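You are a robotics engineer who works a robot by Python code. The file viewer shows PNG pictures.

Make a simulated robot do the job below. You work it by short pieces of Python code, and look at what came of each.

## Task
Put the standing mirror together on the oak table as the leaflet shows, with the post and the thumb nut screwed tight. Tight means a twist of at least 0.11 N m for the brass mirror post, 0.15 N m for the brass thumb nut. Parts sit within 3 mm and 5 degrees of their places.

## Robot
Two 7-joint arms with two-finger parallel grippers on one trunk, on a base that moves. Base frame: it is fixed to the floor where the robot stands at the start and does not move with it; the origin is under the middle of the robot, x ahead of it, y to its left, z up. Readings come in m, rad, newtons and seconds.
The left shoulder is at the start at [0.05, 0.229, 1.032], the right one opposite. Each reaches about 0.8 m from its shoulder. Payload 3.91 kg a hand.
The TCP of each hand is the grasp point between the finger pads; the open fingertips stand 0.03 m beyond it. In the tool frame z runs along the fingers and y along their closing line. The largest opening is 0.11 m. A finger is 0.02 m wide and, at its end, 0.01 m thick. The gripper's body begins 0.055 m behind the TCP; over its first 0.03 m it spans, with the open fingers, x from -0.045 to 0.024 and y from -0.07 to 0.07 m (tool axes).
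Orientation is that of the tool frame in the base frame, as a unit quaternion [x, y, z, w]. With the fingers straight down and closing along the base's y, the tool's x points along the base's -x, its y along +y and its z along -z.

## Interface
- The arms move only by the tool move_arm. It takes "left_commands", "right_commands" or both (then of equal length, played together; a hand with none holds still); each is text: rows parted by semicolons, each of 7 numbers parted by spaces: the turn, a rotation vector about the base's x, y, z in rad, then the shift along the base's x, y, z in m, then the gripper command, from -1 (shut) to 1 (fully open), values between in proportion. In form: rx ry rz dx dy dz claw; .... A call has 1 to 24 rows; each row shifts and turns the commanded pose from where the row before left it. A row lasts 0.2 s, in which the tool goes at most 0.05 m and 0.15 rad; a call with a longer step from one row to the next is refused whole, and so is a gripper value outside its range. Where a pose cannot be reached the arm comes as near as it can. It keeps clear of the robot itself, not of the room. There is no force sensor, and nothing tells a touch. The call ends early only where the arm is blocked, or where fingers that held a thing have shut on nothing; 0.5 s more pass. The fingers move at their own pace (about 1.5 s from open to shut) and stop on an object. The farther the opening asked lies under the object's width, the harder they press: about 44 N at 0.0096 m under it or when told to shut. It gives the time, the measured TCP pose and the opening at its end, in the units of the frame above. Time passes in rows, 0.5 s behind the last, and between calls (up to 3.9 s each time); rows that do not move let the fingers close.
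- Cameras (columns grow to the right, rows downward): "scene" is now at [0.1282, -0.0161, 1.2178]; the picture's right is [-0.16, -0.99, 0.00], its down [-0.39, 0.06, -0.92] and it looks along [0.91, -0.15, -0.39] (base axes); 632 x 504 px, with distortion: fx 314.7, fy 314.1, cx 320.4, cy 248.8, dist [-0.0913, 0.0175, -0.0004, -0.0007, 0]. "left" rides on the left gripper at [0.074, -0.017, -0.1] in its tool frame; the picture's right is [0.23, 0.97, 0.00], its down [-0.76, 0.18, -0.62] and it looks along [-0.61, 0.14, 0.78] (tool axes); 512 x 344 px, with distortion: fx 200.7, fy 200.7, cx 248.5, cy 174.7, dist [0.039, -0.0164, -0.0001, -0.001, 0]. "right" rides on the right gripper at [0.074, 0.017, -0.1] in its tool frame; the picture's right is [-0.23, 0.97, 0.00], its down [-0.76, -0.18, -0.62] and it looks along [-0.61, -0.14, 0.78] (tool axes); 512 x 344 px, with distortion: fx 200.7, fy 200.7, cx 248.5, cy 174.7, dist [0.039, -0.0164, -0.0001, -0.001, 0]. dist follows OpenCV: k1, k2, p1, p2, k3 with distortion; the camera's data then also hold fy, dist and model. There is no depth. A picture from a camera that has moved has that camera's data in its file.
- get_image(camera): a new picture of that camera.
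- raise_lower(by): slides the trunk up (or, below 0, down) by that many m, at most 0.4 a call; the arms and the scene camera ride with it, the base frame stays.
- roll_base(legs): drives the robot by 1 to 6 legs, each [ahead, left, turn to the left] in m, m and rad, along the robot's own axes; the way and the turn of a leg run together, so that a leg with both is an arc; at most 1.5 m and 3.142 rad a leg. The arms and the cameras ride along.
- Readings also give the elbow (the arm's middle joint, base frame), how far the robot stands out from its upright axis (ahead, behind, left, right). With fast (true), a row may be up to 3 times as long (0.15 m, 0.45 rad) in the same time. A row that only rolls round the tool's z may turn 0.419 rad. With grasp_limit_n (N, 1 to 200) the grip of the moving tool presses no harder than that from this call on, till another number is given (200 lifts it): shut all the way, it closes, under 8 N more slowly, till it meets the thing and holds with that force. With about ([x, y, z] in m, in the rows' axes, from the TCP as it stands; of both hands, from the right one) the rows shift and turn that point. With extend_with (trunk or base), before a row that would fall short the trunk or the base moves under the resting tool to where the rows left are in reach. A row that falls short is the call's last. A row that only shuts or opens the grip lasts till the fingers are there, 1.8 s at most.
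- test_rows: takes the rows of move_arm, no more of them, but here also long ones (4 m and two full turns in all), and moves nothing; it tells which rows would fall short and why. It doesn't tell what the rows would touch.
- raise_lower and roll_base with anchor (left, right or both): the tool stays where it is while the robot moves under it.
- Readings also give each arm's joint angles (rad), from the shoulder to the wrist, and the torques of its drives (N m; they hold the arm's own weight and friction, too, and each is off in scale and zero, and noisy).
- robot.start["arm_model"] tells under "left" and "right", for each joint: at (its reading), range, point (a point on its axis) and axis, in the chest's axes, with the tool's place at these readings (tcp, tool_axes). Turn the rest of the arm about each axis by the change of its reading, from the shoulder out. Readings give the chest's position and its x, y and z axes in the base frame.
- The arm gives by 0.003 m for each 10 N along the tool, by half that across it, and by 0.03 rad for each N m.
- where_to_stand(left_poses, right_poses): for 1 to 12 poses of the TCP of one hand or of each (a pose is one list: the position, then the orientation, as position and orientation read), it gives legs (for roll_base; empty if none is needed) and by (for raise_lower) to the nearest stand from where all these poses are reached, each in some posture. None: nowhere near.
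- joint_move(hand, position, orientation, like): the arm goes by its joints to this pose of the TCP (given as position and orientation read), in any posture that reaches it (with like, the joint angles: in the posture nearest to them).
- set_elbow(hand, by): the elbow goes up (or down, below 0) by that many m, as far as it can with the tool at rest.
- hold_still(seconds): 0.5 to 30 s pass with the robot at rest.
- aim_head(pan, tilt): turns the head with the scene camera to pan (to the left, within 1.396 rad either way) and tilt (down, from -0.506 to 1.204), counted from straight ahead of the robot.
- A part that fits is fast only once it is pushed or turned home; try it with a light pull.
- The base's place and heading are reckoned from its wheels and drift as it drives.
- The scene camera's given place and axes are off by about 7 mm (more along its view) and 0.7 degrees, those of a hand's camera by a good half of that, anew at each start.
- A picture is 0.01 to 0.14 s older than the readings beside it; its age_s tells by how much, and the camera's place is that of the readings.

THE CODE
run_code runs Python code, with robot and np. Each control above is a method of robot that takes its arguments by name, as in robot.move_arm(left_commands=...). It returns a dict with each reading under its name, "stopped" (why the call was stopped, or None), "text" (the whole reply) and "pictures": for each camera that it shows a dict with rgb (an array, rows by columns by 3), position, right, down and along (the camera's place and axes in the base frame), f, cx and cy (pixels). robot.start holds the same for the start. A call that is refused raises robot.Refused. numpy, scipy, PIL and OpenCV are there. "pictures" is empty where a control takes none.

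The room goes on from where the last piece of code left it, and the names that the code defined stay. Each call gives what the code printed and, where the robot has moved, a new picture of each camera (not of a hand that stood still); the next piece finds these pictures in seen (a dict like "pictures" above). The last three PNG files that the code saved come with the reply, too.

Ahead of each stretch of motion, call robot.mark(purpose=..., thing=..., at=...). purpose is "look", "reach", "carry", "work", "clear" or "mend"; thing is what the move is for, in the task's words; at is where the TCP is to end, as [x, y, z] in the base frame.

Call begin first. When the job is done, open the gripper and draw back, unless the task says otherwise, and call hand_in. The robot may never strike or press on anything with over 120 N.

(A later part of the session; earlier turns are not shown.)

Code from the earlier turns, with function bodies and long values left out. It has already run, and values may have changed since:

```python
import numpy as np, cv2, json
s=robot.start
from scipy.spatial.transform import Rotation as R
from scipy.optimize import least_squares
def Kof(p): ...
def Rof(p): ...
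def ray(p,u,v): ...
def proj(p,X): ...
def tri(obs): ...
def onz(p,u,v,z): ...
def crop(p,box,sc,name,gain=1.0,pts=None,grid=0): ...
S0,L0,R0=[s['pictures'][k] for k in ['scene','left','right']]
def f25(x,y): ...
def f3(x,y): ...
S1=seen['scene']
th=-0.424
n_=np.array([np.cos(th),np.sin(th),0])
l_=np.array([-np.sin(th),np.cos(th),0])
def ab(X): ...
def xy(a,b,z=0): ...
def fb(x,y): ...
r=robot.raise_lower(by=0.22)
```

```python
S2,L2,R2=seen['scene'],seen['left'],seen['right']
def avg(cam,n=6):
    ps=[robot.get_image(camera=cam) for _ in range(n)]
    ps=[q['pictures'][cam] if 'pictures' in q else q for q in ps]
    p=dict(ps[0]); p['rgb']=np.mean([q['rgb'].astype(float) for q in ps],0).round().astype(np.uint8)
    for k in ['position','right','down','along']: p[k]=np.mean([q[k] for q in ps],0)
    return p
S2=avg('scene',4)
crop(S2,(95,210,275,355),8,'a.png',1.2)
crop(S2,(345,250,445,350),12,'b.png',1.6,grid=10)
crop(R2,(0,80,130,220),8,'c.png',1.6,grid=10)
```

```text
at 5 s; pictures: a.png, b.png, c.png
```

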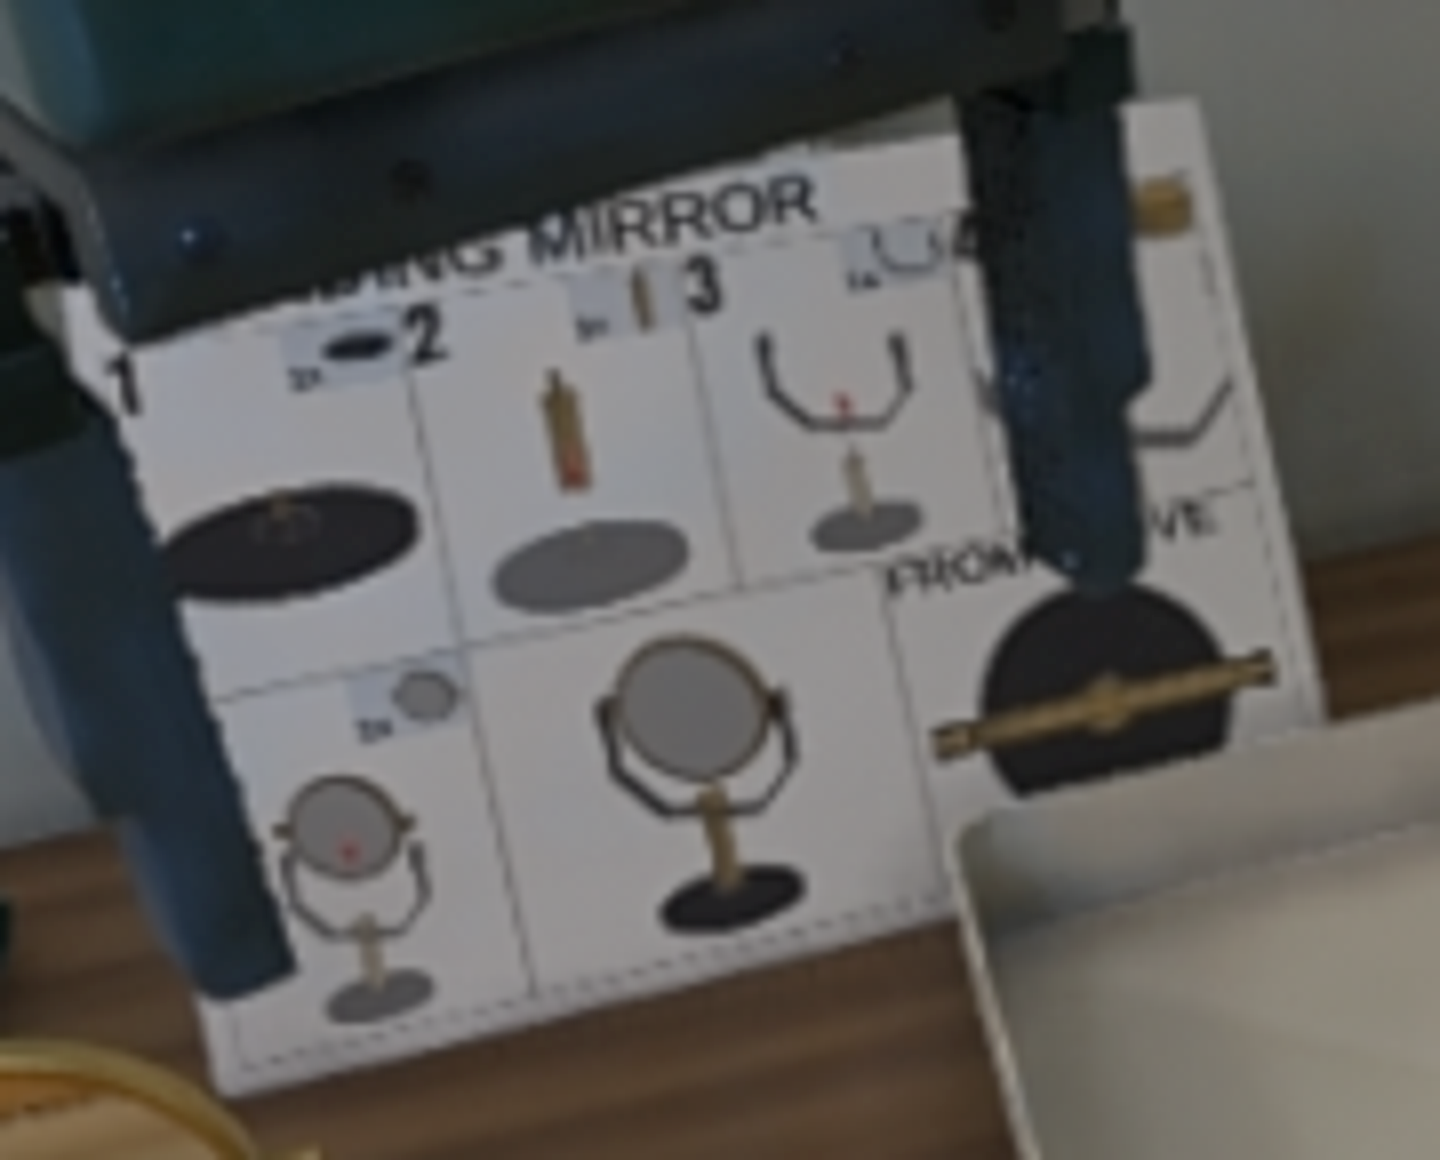

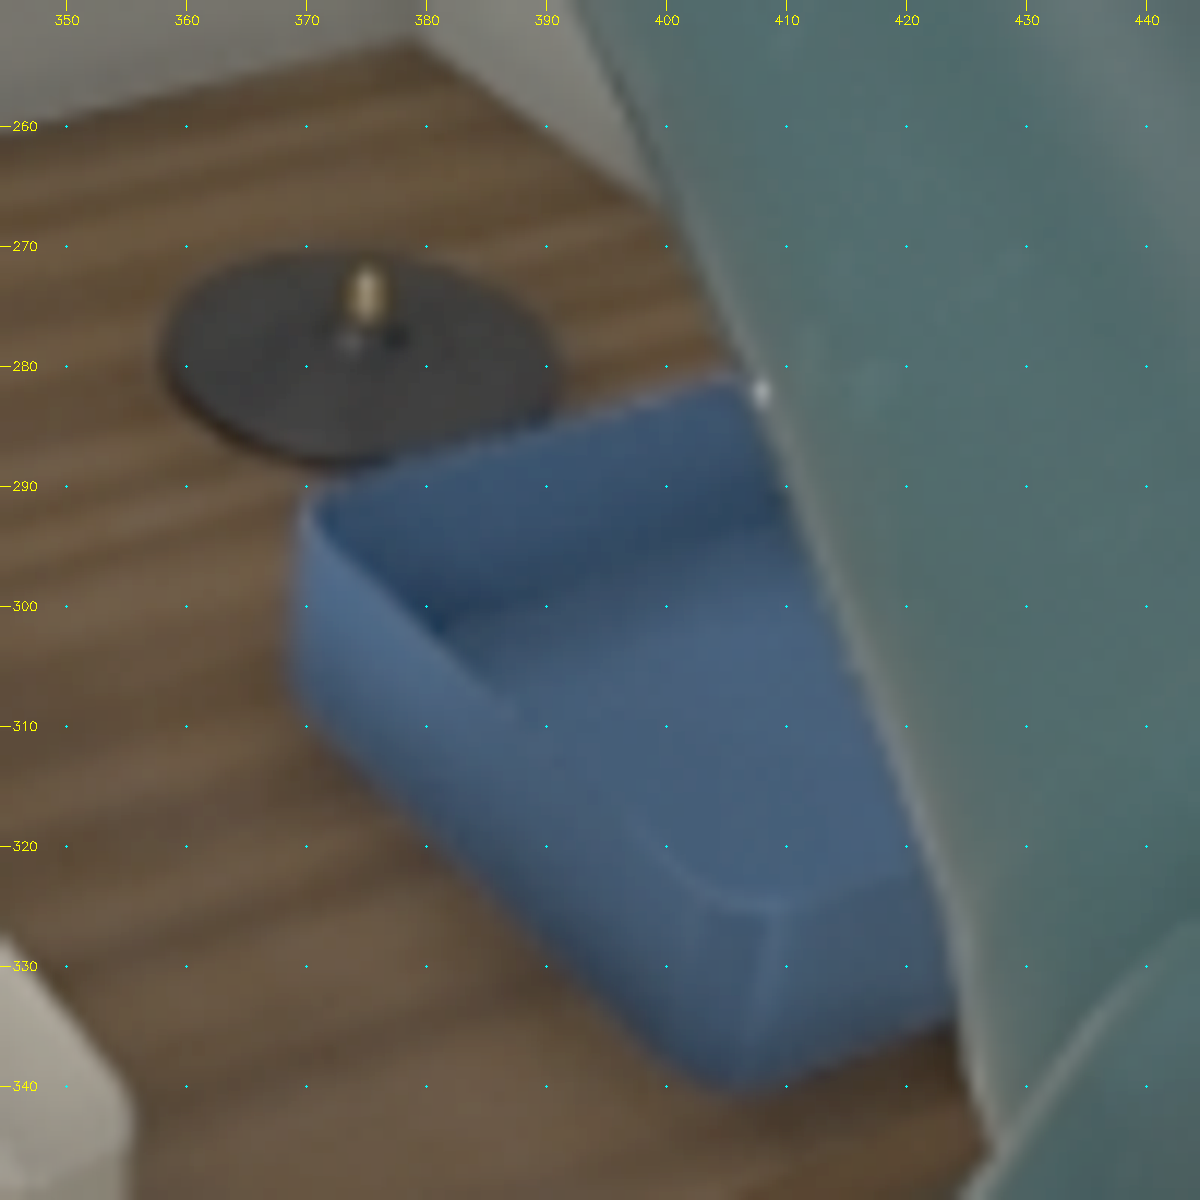

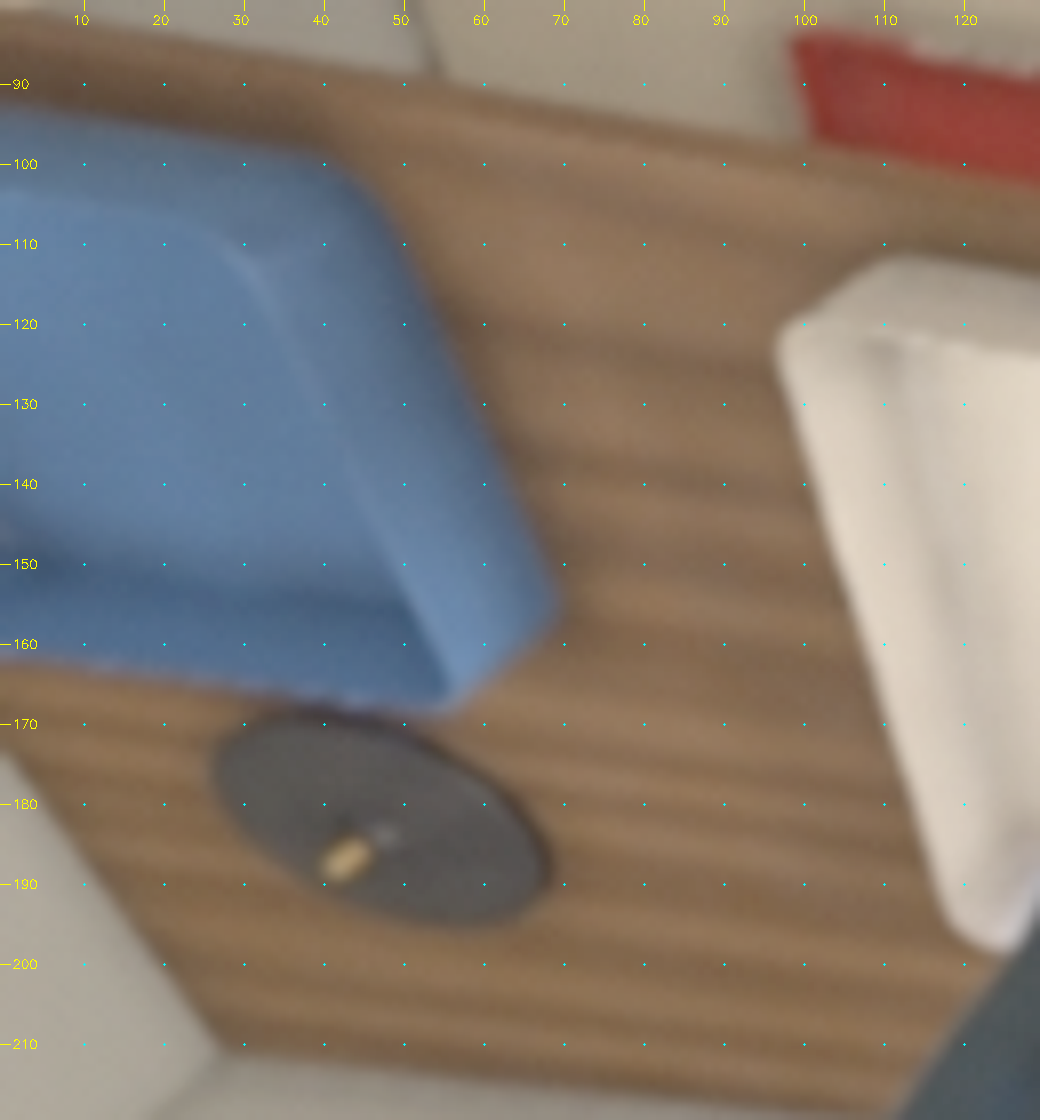

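```python
X,e=tri([(S2,375.1,272),(R2,40.5,188.3)]); print('stud top',X,ab(X),e)
X,e=tri([(S2,378.5,253),(R2,27.3,211.3)]); print('table corner',X,ab(X),e)
def fitc(P):
    P=np.array(P)[:,:2]; A=np.c_[2*P,np.ones(len(P))]; c=np.linalg.lstsq(A,(P**2).sum(1),rcond=None)[0]
    r=np.sqrt(c[2]+c[0]**2+c[1]**2); return c[:2],r,np.std(np.linalg.norm(P-c[:2],axis=1))
for z in [0.80,0.81,0.82]:
    c,rr,e=fitc([onz(S2,u,v,z) for u,v in [(357.7,279.5),(361,273.7),(370,270.6),(382,271.7),(389,276),(391.3,281),(373,288.3),(363,286)]]);print(z,c,ab(np.r_[c,z]),rr,e)
    c,rr,e=fitc([onz(R2,u,v,z) for u,v in [(25.7,176),(30,170),(40,168),(55,172.5),(66,182),(68.3,188),(64,194),(55,195.4),(42,192),(30,184)]]);print(z,c,ab(np.r_[c,z]),rr,e)
print('bin rim',ab(tri([(S2,370,291.5),(R2,56,168)])[0]), ab(onz(S2,369,308,.807)),ab(onz(S2,406,341,.807)))
crop(S2,(0,325,180,480),7,'a.png',1.3,grid=10)
L2=avg('left',3)
crop(L2,(0,50,220,260),6,'b.png',1.1,grid=10)
def Rdown(yaw,pitch=0,roll=0):
    # yaw: heading of the side opposite to the camera (tool -x); pitch>0: fingers lean toward that heading
    return R.from_euler('z',yaw)*R.from_euler('y',-pitch)*R.from_euler('x',roll)*R.from_quat([0,1,0,0])
D=xy(0.96,-0.63,0.85)
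for pit in [0,0.3,0.6,0.8]:
    for hand in ['left','right']:
        q=Rdown(-0.9,pit).as_quat()
        w=robot.where_to_stand(**{hand+'_poses':[list(map(float,np.r_[D,q]))]})
        print(pit,hand,w['text'])
```

```text
stud top [ 0.5878 -0.9323  0.8721] [ 0.9193 -0.6079  0.8721] [0.0002, 0.0002]
table corner [ 0.6951 -1.1336  0.8377] [ 1.0999 -0.7472  0.8377] [0.001, 0.001]
0.8 [ 0.6228 -0.9932] [ 0.9763 -0.6491  0.8   ] 0.06650655922863108 0.0022445043716035427
0.8 [ 0.6113 -0.9945] [ 0.9663 -0.6549  0.8   ] 0.06695712746860645 0.0023663747148613555
0.81 [ 0.6144 -0.9787] [ 0.9627 -0.6393  0.81  ] 0.0654554045071468 0.002209029353876256
0.81 [ 0.6058 -0.9799] [ 0.9553 -0.6439  0.81  ] 0.06578058332050059 0.0023247937147760052
0.82 [ 0.6061 -0.9642] [ 0.9491 -0.6295  0.82  ] 0.06440424978565647 0.0021735543361490286
0.82 [ 0.6004 -0.9654] [ 0.9444 -0.6329  0.82  ] 0.06460403917239044 0.002283212714690403
bin rim [ 0.8069 -0.5145  0.8838] [ 0.8196 -0.5247  0.807 ] [ 0.6393 -0.5363  0.807 ]
0 left legs: [[0.0, -0.525, 0.0], [0.0, 0.0, -1.571]]
by: -0.2
0 right legs: [[0.15, -0.375, 0.0], [0.0, 0.0, 0.262]]
by: -0.2
0.3 left legs: [[0.0, -0.525, 0.0], [0.0, 0.0, -1.571]]
by: -0.2
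0.3 right legs: [[0.15, -0.375, 0.0], [0.0, 0.0, 0.262]]
by: -0.1
0.6 left legs: [[0.0, -0.525, 0.0], [0.0, 0.0, -1.571]]
by: -0.1
0.6 right legs: [[0.15, -0.375, 0.0], [0.0, 0.0, 0.262]]
by: 0.0
0.8 left legs: [[0.0, -0.45, 0.0], [0.0, 0.0, -1.571]]
by: -0.2
0.8 right legs: [[0.225, -0.225, 0.0]]
by: -0.2
at 5 s; pictures: scene, a.png, b.png
```

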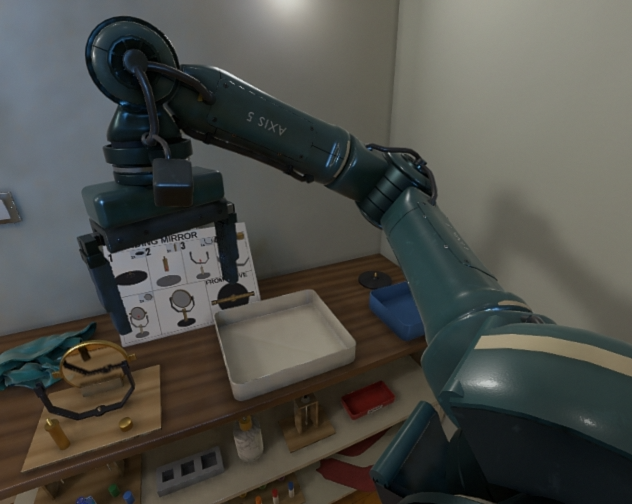

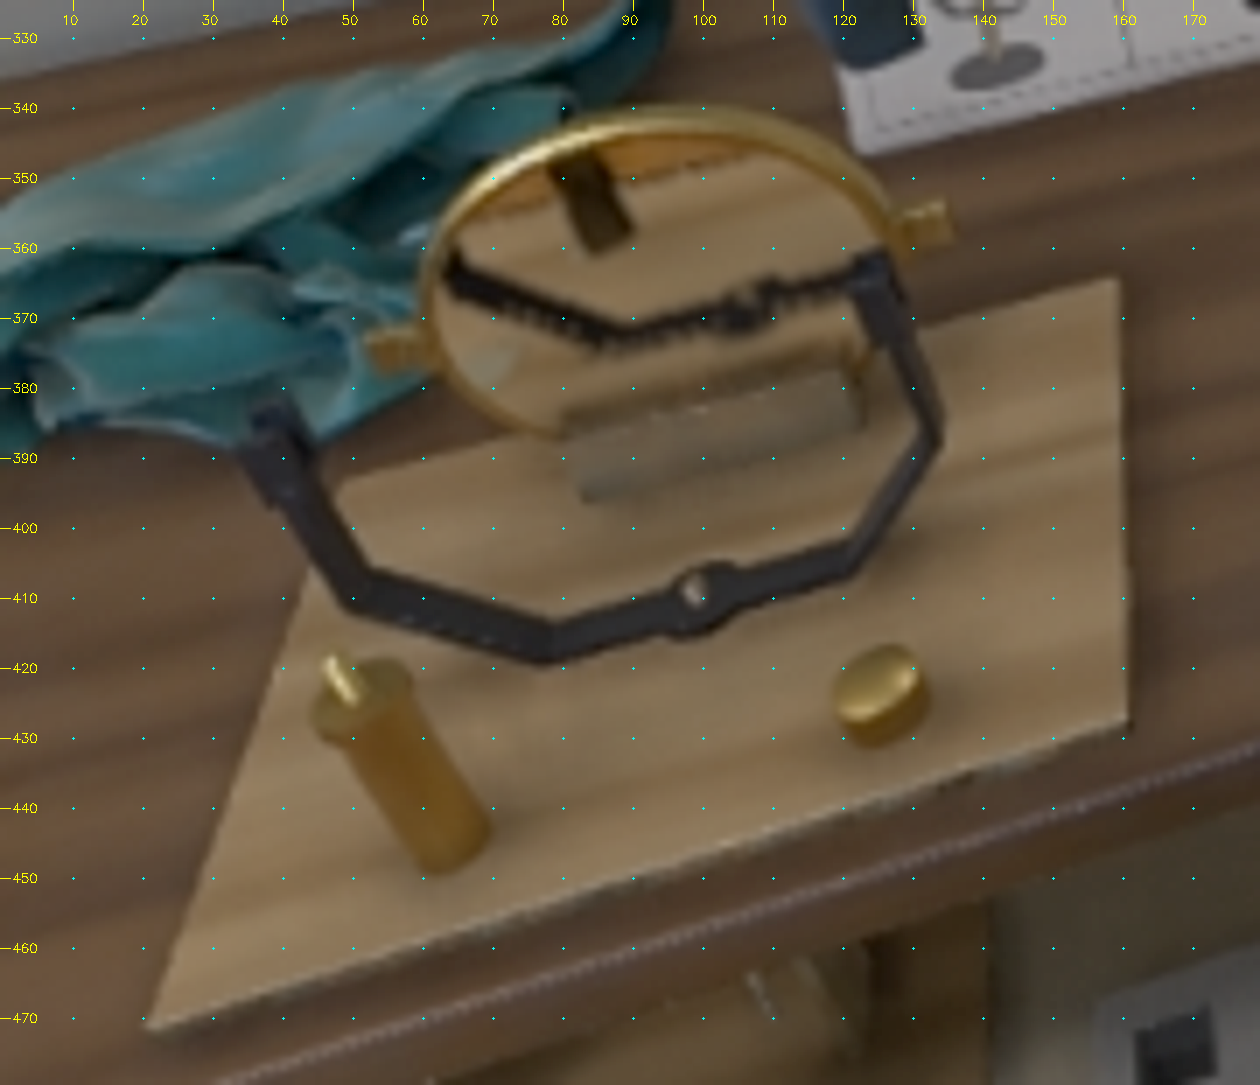

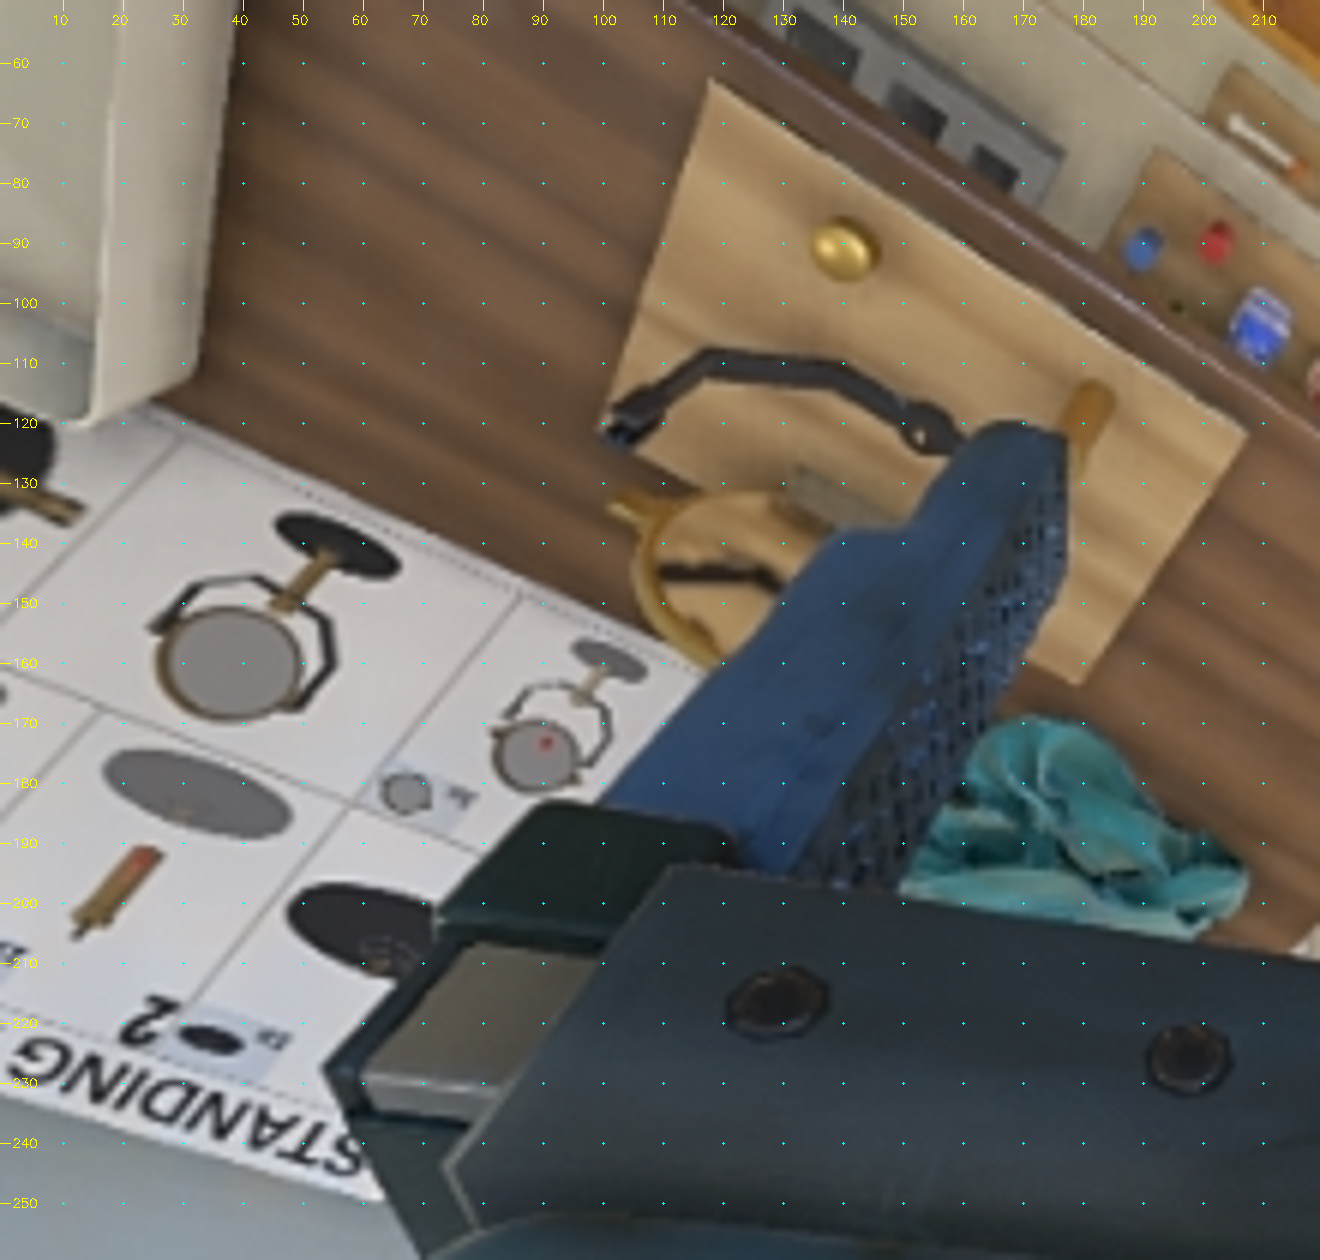

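```python
AM=s['arm_model']
def fk(hand,q,pts=False):
    m=AM[hand]; Rr=np.eye(3); t=np.zeros(3); P=[]
    for i in range(7):
        p=np.array(m['point'][i]); a=np.array(m['axis'][i]); a=a/np.linalg.norm(a)
        P.append(Rr@p+t)
        Ri=R.from_rotvec(a*(q[i]-m['at'][i])).as_matrix()
        t=t+Rr@(p-Ri@p); Rr=Rr@Ri
    T=Rr@np.array(m['tcp'])+t; M=Rr@np.array(m['tool_axes']).T
    return (T,M,np.array(P)) if pts else (T,M)
def ik(hand,T,Rt,q0,w=0.01):
    rg=np.array(AM[hand]['range']); q0=np.clip(q0,rg[:,0]+1e-3,rg[:,1]-1e-3)
    def f(q):
        t,M=fk(hand,q); return np.r_[(t-T)*10,R.from_matrix(M@Rt.T).as_rotvec(),w*(q-q0)]
    o=least_squares(f,q0,bounds=(rg[:,0],rg[:,1])); return o.x,np.linalg.norm(o.fun[:3])/10,np.linalg.norm(o.fun[3:6])
def ikw(hand,X,Rw,stand,q0):
    x,y,h,z=stand; Rc=R.from_euler('z',h).as_matrix()
    q,e1,e2=ik(hand,Rc.T@(X-np.array([x,y,z])),Rc.T@Rw.as_matrix(),np.array(q0))
    P=fk(hand,q,True)[2]@Rc.T+np.array([x,y,z])
    return q,e1,e2,P
qR=r['right_joint angles']; qL=r['left_joint angles']
D=xy(0.95,-0.632,0.85)
for a0,b0,h in [(0.26,-0.26,0),(0.26,-0.30,0),(0.26,-0.3,-0.2),(0.26,-0.3,0.15)]:
  for z in [1.25,1.13]:
    for pit in [0,0.25]:
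        c=xy(a0,b0); q,e1,e2,P=ikw('right',D,Rdown(-0.6,pit),(c[0],c[1],h,z),qR)
        print(a0,b0,h,z,pit,q.round(2),round(e1,4),round(e2,3),'elbow',ab(P[3]).round(3))
g=robot.get_image(camera='left'); print(g.keys()); print(g['text'])
print(type(r['left_position']),r['left_position'],r['left_joint angles'],r['left_orientation'])
print('post top',ab(tri([(S2,47,418.5),(S0,220+221/5-.5,150+657/5-.5)])[0]))
print('yoke R top',ab(tri([(S2,123.5,363.5),(L2,102,122),(L0,*f3(74,537)),(S0,220+585/5-.5,150+562/5-.5)])[0]))
print('yoke L top',ab(tri([(S2,37,386),(S0,220+229/5-.5,150+527/5-.5)])[0]))
for nme,o in dict(FR=[(S2,160.5,427.5),(L2,117.7,62.8),(S0,*f25(875,845)),(L0,*f3(165,267))],FL=[(S2,20,471.5),(L2,207.5,121.7),(S0,*f25(585,797)),(L0,*f3(579,488))],BR=[(S2,159.3,364.3),(S0,220+711/5-.5,150+698/5-.5),(S1,60+388/5-.5,130+828/5-.5)]).items():
    X,e=tri(o); print(nme,ab(X),e)
```

```text
0.26 -0.26 0 1.25 0 [ 1.04  0.9  -1.35  0.44 -1.56  1.15 -3.  ] 0.0031 0.065 elbow [ 0.661 -0.583  1.149]
0.26 -0.26 0 1.25 0.25 [ 1.05  1.09 -1.54  0.82 -1.53  0.85 -2.8 ] 0.0 0.0 elbow [ 0.636 -0.634  1.17 ]
0.26 -0.26 0 1.13 0 [ 1.34  1.08 -1.52  0.7  -1.53  1.39 -2.93] 0.0 0.0 elbow [ 0.654 -0.623  1.093]
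0.26 -0.26 0 1.13 0.25 [ 1.32  1.28 -1.56  1.09 -1.64  1.11 -2.7 ] 0.0 0.0 elbow [ 0.615 -0.671  1.104]
0.26 -0.3 0 1.25 0 [ 1.09  0.83 -1.43  0.4  -1.5   1.19 -3.  ] 0.0001 0.003 elbow [ 0.671 -0.601  1.149]
0.26 -0.3 0 1.25 0.25 [ 1.08  1.08 -1.57  0.92 -1.62  0.86 -2.65] 0.0 0.0 elbow [ 0.641 -0.668  1.173]
0.26 -0.3 0 1.13 0 [ 1.35  1.07 -1.52  0.82 -1.55  1.39 -2.8 ] 0.0 0.0 elbow [ 0.656 -0.661  1.094]
0.26 -0.3 0 1.13 0.25 [ 1.34  1.25 -1.57  1.17 -1.69  1.12 -2.58] 0.0 0.0 elbow [ 0.622 -0.703  1.103]
0.26 -0.3 -0.2 1.25 0 [ 1.18  0.51 -1.5   0.24 -1.56  1.1  -3.  ] 0.0069 0.12 elbow [ 0.643 -0.584  1.145]
0.26 -0.3 -0.2 1.25 0.25 [ 1.16  0.68 -1.55  0.58 -1.63  0.94 -2.81] 0.0 0.0 elbow [ 0.626 -0.636  1.15 ]
0.26 -0.3 -0.2 1.13 0 [ 1.4   0.58 -1.55  0.32 -1.55  1.42 -3.  ] 0.0001 0.002 elbow [ 0.654 -0.601  1.086]
0.26 -0.3 -0.2 1.13 0.25 [ 1.37  0.87 -1.55  0.93 -1.71  1.17 -2.66] 0.0 0.0 elbow [ 0.614 -0.685  1.088]
0.26 -0.3 0.15 1.25 0 [ 0.99  1.14 -1.5   0.68 -1.35  1.1  -2.91] 0.0 0.0 elbow [ 0.679 -0.627  1.171]
0.26 -0.3 0.15 1.25 0.25 [ 1.04  1.32 -1.67  1.05 -1.51  0.75 -2.61] 0.0 0.0 elbow [ 0.656 -0.668  1.199]
0.26 -0.3 0.15 1.13 0 [ 1.32  1.35 -1.57  0.98 -1.48  1.34 -2.77] 0.0 0.0 elbow [ 0.66  -0.669  1.108]
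0.26 -0.3 0.15 1.13 0.25 [ 1.36  1.5  -1.66  1.29 -1.64  1.06 -2.56] 0.0 0.0 elbow [ 0.627 -0.703  1.12 ]
dict_keys(['stopped', 'text', 'taken', 'pictures'])
taken
<class 'list'> [0.5171, 0.1567, 1.2876] [1.951, 0.452, -1.445, 1.211, -1.339, 1.957, -2.314] [0.0, 1.0, -0.001, 0.001]
post top [0.668  0.3097 0.8877]
yoke R top [0.7214 0.1602 0.9278]
yoke L top [0.735  0.3339 0.9176]
FR [0.6287 0.1126 0.8086] [0.002, 0.002, 0.0012, 0.0022]
FL [0.6235 0.3679 0.8119] [0.0039, 0.0024, 0.0026, 0.0039]
BR [0.8367 0.1166 0.8026] [0.001, 0.0023, 0.0021]
at 5 s; pictures: none, as the robot has not moved
```

```python
LOG=[]
def keep(r):
    LOG.append({k:v for k,v in r.items() if k!='pictures'}); global last; last=r; return r
def brief(r,h=None):
    print('t',r['time_s'],'stopped',r['stopped'],'base',r['robot x, y, heading'],'chest',r['chest position'])
    for k in ([h] if h else ['left','right']):
        print(' ',k,r[k+'_position'],r[k+'_orientation'],'gap',r[k+'_finger_gap'],'\n   q',r[k+'_joint angles'],'tau',r[k+'_joint torques'],'elbow ab',ab(np.array(r[k+'_elbow'])).round(3))
robot.mark(purpose="reach",thing="mirror base",at=[0.605,-0.967,0.85])
r=keep(robot.roll_base(legs=[[0.123,-0.337,0.0]]))
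print(r['text'])
```

```text
time_s: 8.6
left_position: [0.64, -0.176, 1.2876]
left_orientation: [-0.003, 1.0, 0.001, 0.0]
left_finger_gap: 0.1101
left_joint angles: [1.951, 0.452, -1.445, 1.211, -1.337, 1.958, -2.314]
left_joint torques: [12.76, -1.86, 4.64, -0.3, -0.11, -0.03, 0.28]
left_elbow: [0.4394, 0.0127, 1.3601]
right_position: [0.4985, -0.5173, 1.2693]
right_orientation: [-0.003, 1.0, 0.0, 0.001]
right_finger_gap: 0.11
right_joint angles: [1.857, 0.775, -1.215, 1.899, -1.164, 2.011, -1.887]
right_joint torques: [11.05, -1.06, 6.14, -3.06, 0.0, -0.01, 0.02]
right_elbow: [0.3987, -0.7653, 1.3214]
trunk travel left (down, up): [-0.472, 0.031]
robot x, y, heading: [0.1246, -0.3335, 0.006]
stands out: [0.565, 0.295, 0.413, 0.501]
chest position: [0.1254, -0.3357, 1.2512]
chest axes: [[1.0, 0.0051, -0.0001], [-0.0051, 1.0, 0.0003], [0.0001, -0.0003, 1.0]]
head pan, tilt: [-0.852, 0.45]
at 9 s; pictures: scene, right, left
```

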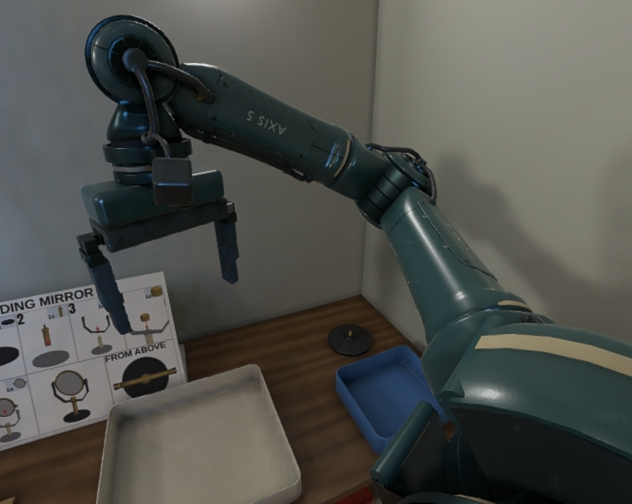

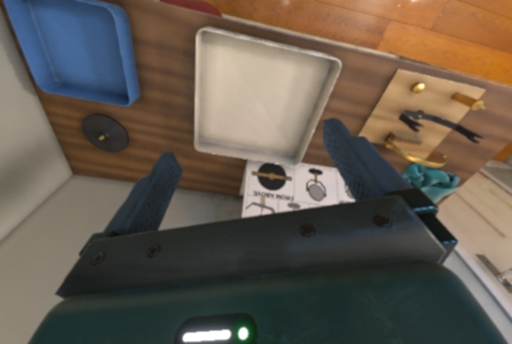

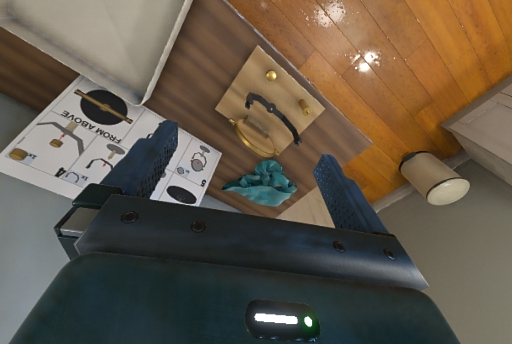

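```python
S3,L3,R3=avg('scene',4),avg('left',3),avg('right',3)
crop(S3,(0,265,200,450),7,'a.png',1.2)
crop(S3,(315,285,415,385),11,'b.png',1.8,grid=10)
crop(R3,(50,80,160,190),10,'c.png',1.6,grid=10)
```

```text
at 9 s; pictures: a.png, b.png, c.png
```

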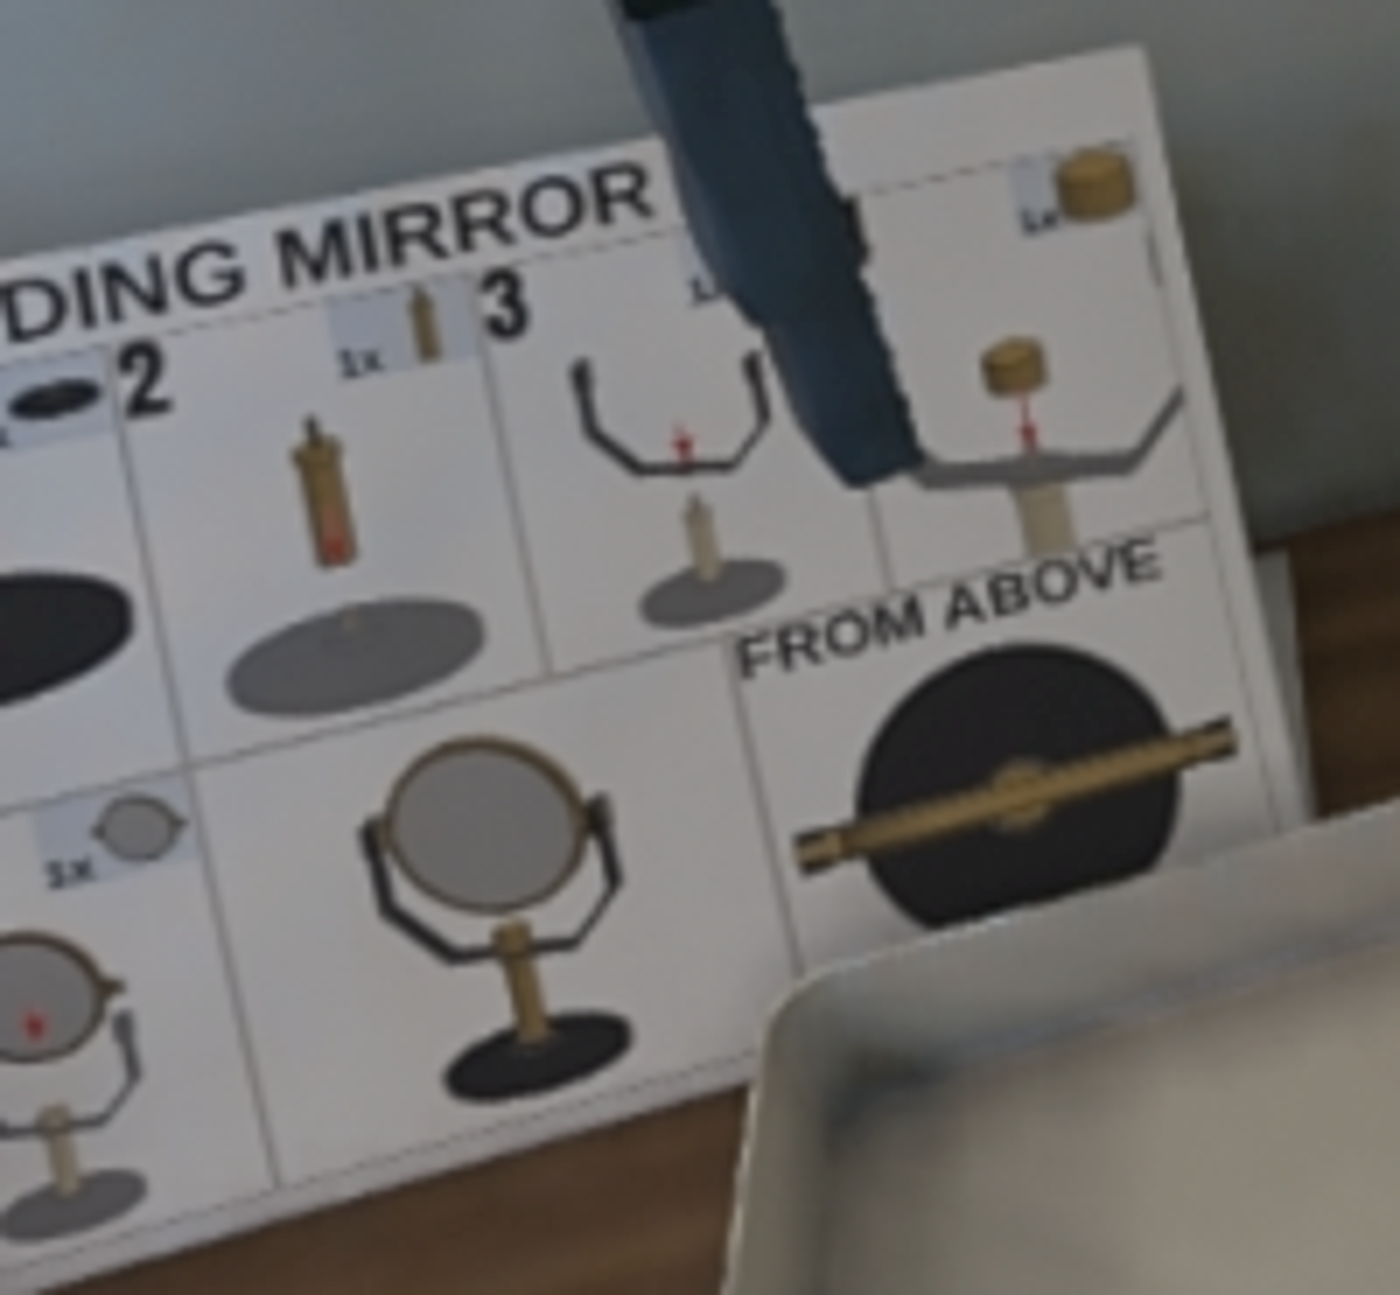

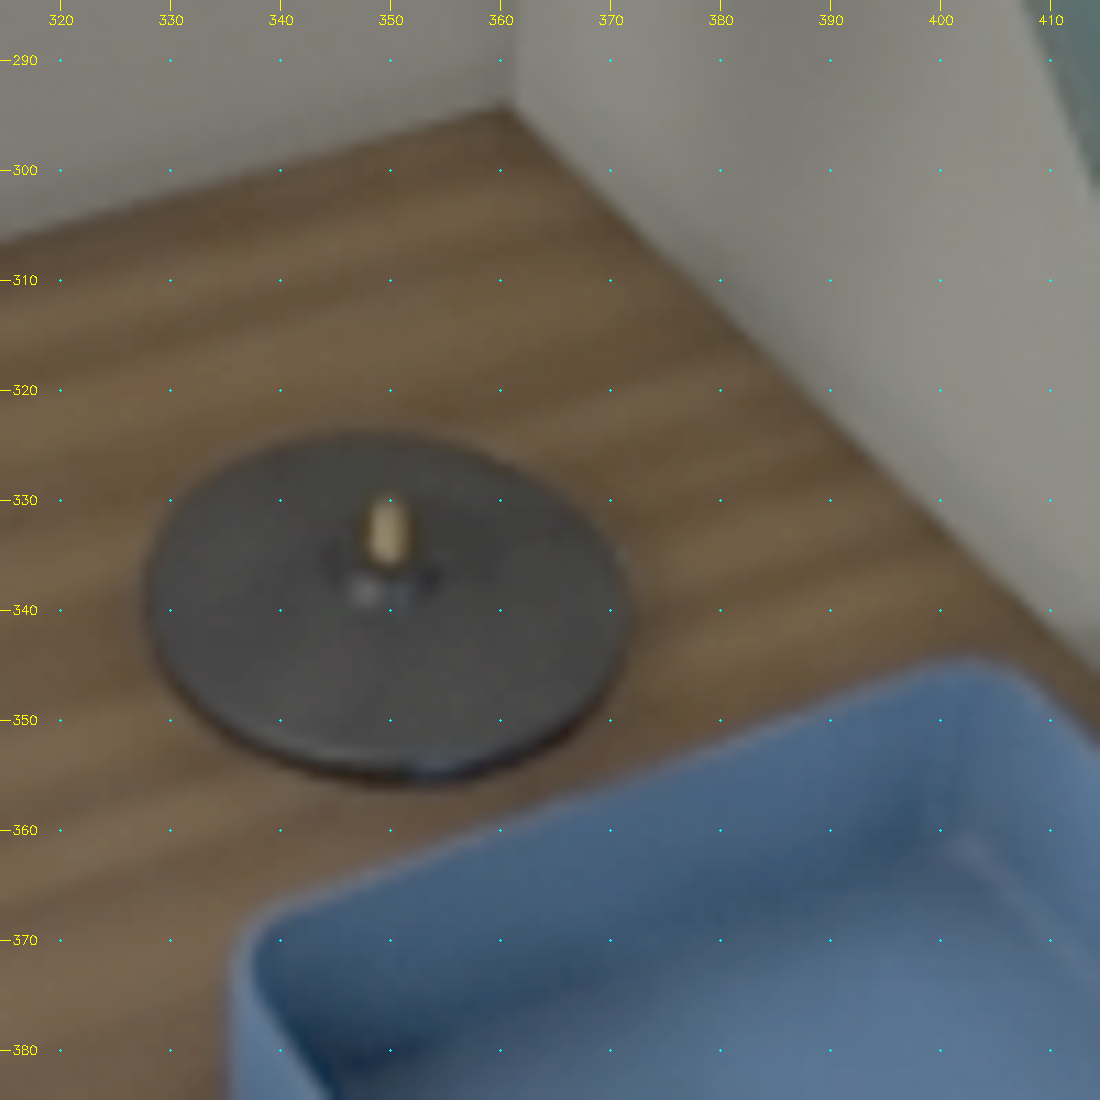

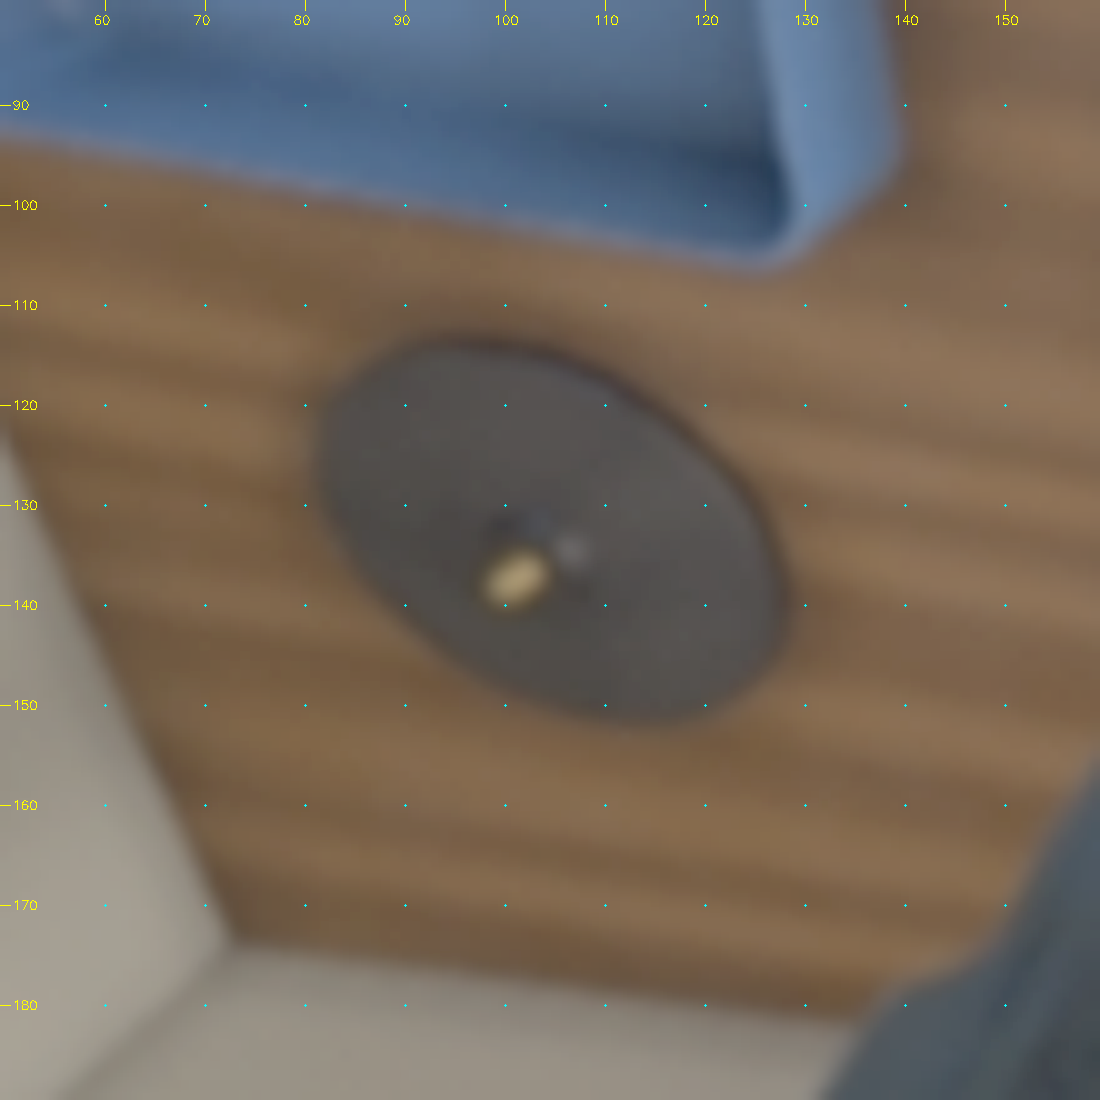

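```python
X,e=tri([(S2,375.1,272),(R2,40.5,188.3),(S3,350,330.3),(R3,99.5,138.5)]); print('stud top',X,ab(X),e)
X,e=tri([(S3,350,330.3),(R3,99.5,138.5)]); print('stud top',X,ab(X),e)
X,e=tri([(S2,378.5,253),(R2,27.3,211.3),(S3,360.3,293.6),(R3,72.7,174)]); print('table corner',X,ab(X),e)
for z in [0.805,0.815]:
    c,rr,e=fitc([onz(S3,u,v,z) for u,v in [(327.3,339),(333,328),(347,323.5),(361,326.5),(370,334),(372,341),(367,350),(351,354.5),(334,349)]]);print(z,c,ab(np.r_[c,z]),rr,e)
    c,rr,e=fitc([onz(R3,u,v,z) for u,v in [(80.7,125),(85,117),(96,114),(110,117.5),(123,128),(128,139),(124,149),(113,152),(98,148),(85,137.5)]]);print(z,c,ab(np.r_[c,z]),rr,e)

CMD={}
def sync(h,r=None):
    r=r or last
    CMD[h]=dict(p=np.array(r[h+'_position'],float),R=R.from_quat(r[h+'_orientation']),g=CMD.get(h,{}).get('g',0.11))
sync('left');sync('right')
def claw(g): return float(np.clip(g/0.055-1,-1,1))
def torows(h,poses):
    p,Rr=CMD[h]['p'],CMD[h]['R']; rows=[]
    for P,Q,g in poses:
        rv=(Q*Rr.inv()).as_rotvec(); d=P-p
        rows.append(' '.join('%.6f'%v for v in np.r_[rv,d])+' %.4f'%claw(g)); p,Rr=P,Q
    return '; '.join(rows)
from scipy.interpolate import CubicSpline
def path(h,P,Q=None,g=None,via=(),n=None,vmax=0.04,wmax=0.12,start=None,rot_end=1.0,rot_start=0.0,rv=None):
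    st=start or (CMD[h]['p'],CMD[h]['R'],CMD[h]['g']); p0,R0_,g0=st
    Q=R0_ if Q is None else Q; g=g0 if g is None else g
    C=np.array([p0,*via,P],float)
    def bez(t):
        c=C.copy()
        while len(c)>1: c=c[:-1]*(1-t)+c[1:]*t
        return c[0]
    ts=np.linspace(0,1,200); B=np.array([bez(t) for t in ts]); L=np.r_[0,np.cumsum(np.linalg.norm(np.diff(B,axis=0),axis=1))]
    rv=(Q*R0_.inv()).as_rotvec() if rv is None else np.array(rv)
    if n is None: n=max(2,int(np.ceil(1.2*max(L[-1]/vmax,np.linalg.norm(rv)/wmax/(rot_end-rot_start)))))
    w=np.minimum(1,np.minimum(np.arange(1,n+1),np.arange(n,0,-1))/max(1,n*0.2+.5)); u=np.cumsum(w)/w.sum()
    out=[]
    for x in u:
        t=np.interp(x*L[-1],L,ts) if L[-1]>1e-9 else x
        out.append((bez(t),R.from_rotvec(rv*np.clip((x-rot_start)/(rot_end-rot_start),0,1))*R0_,g))
    return out
def test(h,poses): print(robot.test_rows(**{h+'_commands':torows(h,poses)})['text'])
def go(h,poses,**kw):
    for i in range(0,len(poses),24):
        ps=poses[i:i+24]
        r=keep(robot.move_arm(**{h+'_commands':torows(h,ps)},**kw))
        CMD[h]=dict(p=ps[-1][0],R=ps[-1][1],g=ps[-1][2]); LOG[-1]['cmd']={k:dict(v) for k,v in CMD.items()}
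        if r['stopped']: print('STOPPED',r['text']); break
    brief(r,h); err(h); return r
def err(h):
    print('   meas-cmd mm',((np.array(last[h+'_position'])-CMD[h]['p'])*1000).round(1),'mrad',((R.from_quat(last[h+'_orientation'])*CMD[h]['R'].inv()).as_rotvec()*1000).round(1))
Qb=Rdown(-0.75,0.3)
stud=xy(0.958,-0.635,0.835)
G=stud-Qb.apply([0,0,0.022])
pre=G-Qb.apply([0,0,0.02])+[0,0,0.045]
ps=path('right',pre,Qb,0.045,via=[pre+np.array([-0.02,0.10,0.16])],vmax=0.045)
print(len(ps),pre); test('right',ps); test('right',ps+[(G,Qb,0.045)])
st=(0.1246,-0.3335,0.006,1.251); q=last['right_joint angles']
for P,Q,g in ps+[(G,Qb,0)]:
    q,e1,e2,PP=ikw('right',P,Q,st,q); print(ab(P).round(3),q.round(2),round(e1,4),ab(PP[3]).round(3))
```

```text
stud top [ 0.6086 -0.9768  0.8461] [ 0.9566 -0.6399  0.8461] [0.0045, 0.005, 0.0041, 0.004]
stud top [ 0.5992 -0.9595  0.8681] [ 0.9409 -0.6281  0.8681] [0.0011, 0.0011]
table corner [ 0.7229 -1.1921  0.8087] [ 1.1494 -0.7891  0.8087] [0.0058, 0.0045, 0.0044, 0.0045]
0.805 [ 0.6214 -0.9909] [ 0.974  -0.6475  0.805 ] 0.06501436873679318 0.0006543642564426188
0.805 [ 0.6122 -0.9931] [ 0.9666 -0.6533  0.805 ] 0.0645845703953892 0.0010030865468623328
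0.815 [ 0.615  -0.9816] [ 0.9644 -0.6417  0.815 ] 0.06397861330048342 0.000643939463445274
0.815 [ 0.6089 -0.9844] [ 0.96   -0.6467  0.815 ] 0.06343985982475772 0.000985307628981034
16 [ 0.6028 -0.9644  0.9201]
every row is in reach
every row is in reach
[ 0.674 -0.275  1.264] [ 1.85  0.82 -1.22  1.92 -1.18  2.01 -1.91] 0.0 [ 0.676 -0.544  1.32 ]
[ 0.686 -0.291  1.252] [ 1.83  0.88 -1.23  1.94 -1.22  2.   -1.94] 0.0 [ 0.671 -0.562  1.311]
[ 0.706 -0.316  1.235] [ 1.79  0.97 -1.24  1.96 -1.28  1.98 -1.99] 0.0 [ 0.662 -0.586  1.299]
[ 0.729 -0.346  1.214] [ 1.75  1.08 -1.27  1.97 -1.37  1.95 -2.06] 0.0 [ 0.647 -0.613  1.285]
[ 0.752 -0.376  1.191] [ 1.7   1.17 -1.29  1.96 -1.45  1.89 -2.14] 0.0 [ 0.631 -0.636  1.274]
[ 0.775 -0.406  1.168] [ 1.65  1.25 -1.32  1.93 -1.53  1.83 -2.2 ] 0.0 [ 0.616 -0.655  1.266]
[ 0.798 -0.435  1.144] [ 1.61  1.32 -1.35  1.89 -1.6   1.75 -2.27] 0.0 [ 0.602 -0.668  1.259]
[ 0.82  -0.464  1.119] [ 1.56  1.37 -1.38  1.83 -1.66  1.67 -2.32] 0.0 [ 0.591 -0.678  1.254]
[ 0.842 -0.492  1.094] [ 1.51  1.4  -1.41  1.75 -1.7   1.57 -2.36] 0.0 [ 0.584 -0.684  1.25 ]
[ 0.863 -0.519  1.067] [ 1.47  1.41 -1.45  1.66 -1.74  1.47 -2.39] 0.0 [ 0.581 -0.686  1.246]
[ 0.883 -0.546  1.038] [ 1.42  1.4  -1.48  1.56 -1.76  1.36 -2.42] 0.0 [ 0.582 -0.686  1.242]
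[ 0.903 -0.572  1.009] [ 1.36  1.38 -1.51  1.44 -1.76  1.25 -2.44] 0.0 [ 0.587 -0.682  1.236]
[ 0.921 -0.596  0.977] [ 1.3   1.34 -1.53  1.3  -1.75  1.14 -2.46] 0.0 [ 0.595 -0.674  1.228]
[ 0.934 -0.614  0.949] [ 1.25  1.29 -1.55  1.17 -1.72  1.05 -2.49] 0.0 [ 0.604 -0.665  1.219]
[ 0.942 -0.626  0.93 ] [ 1.21  1.25 -1.55  1.08 -1.7   0.99 -2.51] 0.0 [ 0.61  -0.657  1.211]
[ 0.946 -0.631  0.92 ] [ 1.19  1.23 -1.55  1.03 -1.68  0.96 -2.52] 0.0 [ 0.614 -0.652  1.206]
[ 0.952 -0.633  0.856] [ 1.05  1.09 -1.55  0.8  -1.6   0.83 -2.61] 0.0 [ 0.63  -0.623  1.172]
at 9 s; pictures: scene
```

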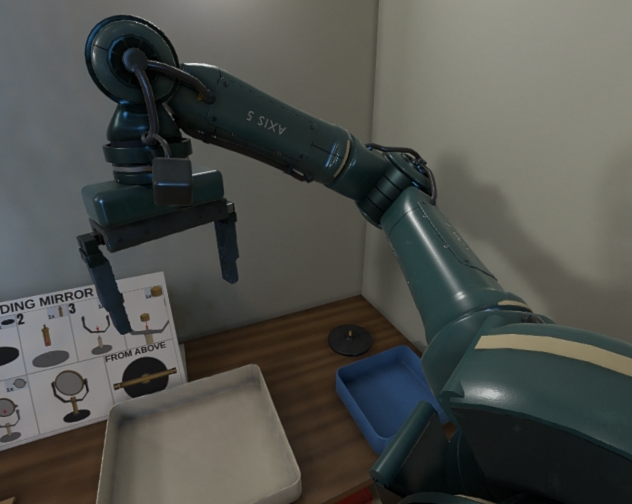

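```python
Qb=Rdown(-0.8,0.2)
stud=xy(0.959,-0.641,0.835)
G=stud-Qb.apply([0,0,0.022])
pre=G-Qb.apply([0,0,0.02])+[0,0,0.03]
ps=path('right',pre,Qb,0.045,via=[xy(0.94,-0.46,1.08)],vmax=0.045)
test('right',ps+[(G,Qb,0.045)])
q=last['right_joint angles']; eb=[]
for P,Q,g in ps+[(G,Qb,0)]:
    q,e1,e2,PP=ikw('right',P,Q,st,q); eb.append(ab(PP[3])[1])
print(min(eb),q)
assert min(eb)>-0.66
robot.mark(purpose="reach",thing="mirror base",at=list(map(float,G)))
r=go('right',ps)
```

```text
every row is in reach
-0.6483616371431562 [ 1.0512  0.9836 -1.453   0.5613 -1.5259  0.9752 -2.7622]
t 12.4 stopped None base [0.1247, -0.3337, 0.006] chest [0.1235, -0.3351, 1.2523]
  right [0.6061, -0.9731, 0.9055] [0.389, 0.916, -0.039, 0.09] gap 0.0447 
   q [1.248, 1.112, -1.676, 0.785, -1.487, 1.019, -2.641] tau [10.74, 4.73, 4.8, -1.91, -0.12, -0.18, 0.08] elbow ab [ 0.638 -0.628  1.2  ]
   meas-cmd mm [ 1.5 -0.3 -0.7] mrad [ 1.5  3.5 -3.3]
at 12 s; pictures: scene, right
```

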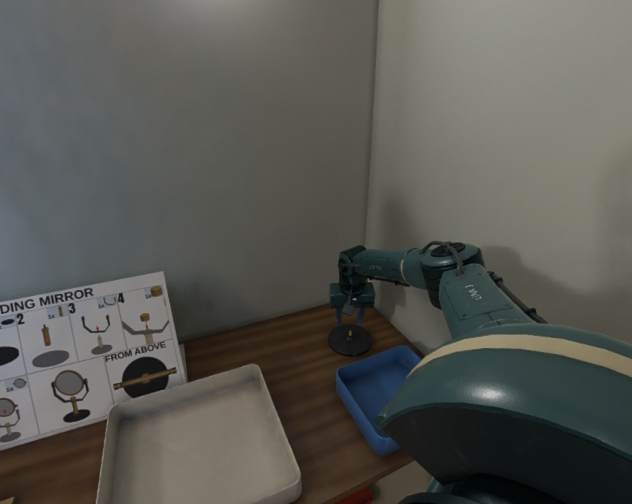

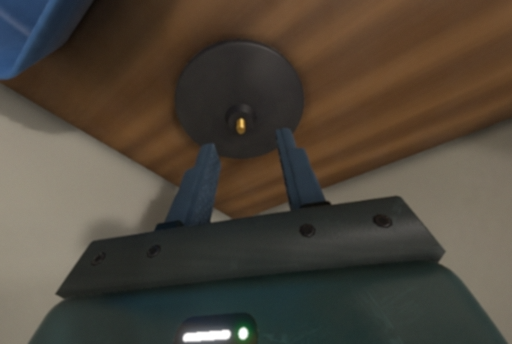

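```python
S4,R4=avg('scene',4),avg('right',4); r4=last
def tool(h,r=None):
    r=r or last; return np.array(r[h+'_position']),R.from_quat(r[h+'_orientation'])
def tp(h,pts,r=None):
    p,Q=tool(h,r); return p+Q.apply(np.array(pts,float))
g=0.0447/2
tips=[[x,y,0.03] for x in(-.007,.007) for y in(-g-.01,-g,g,g+.01)]
crop(R4,(165,30,315,180),8,'a.png',1.6,grid=10,pts=proj(R4,tp('right',tips)))
crop(S4,(315,280,395,360),13,'b.png',1.8,grid=10,pts=proj(S4,tp('right',tips)))
```

```text
at 12 s; pictures: a.png, b.png
```

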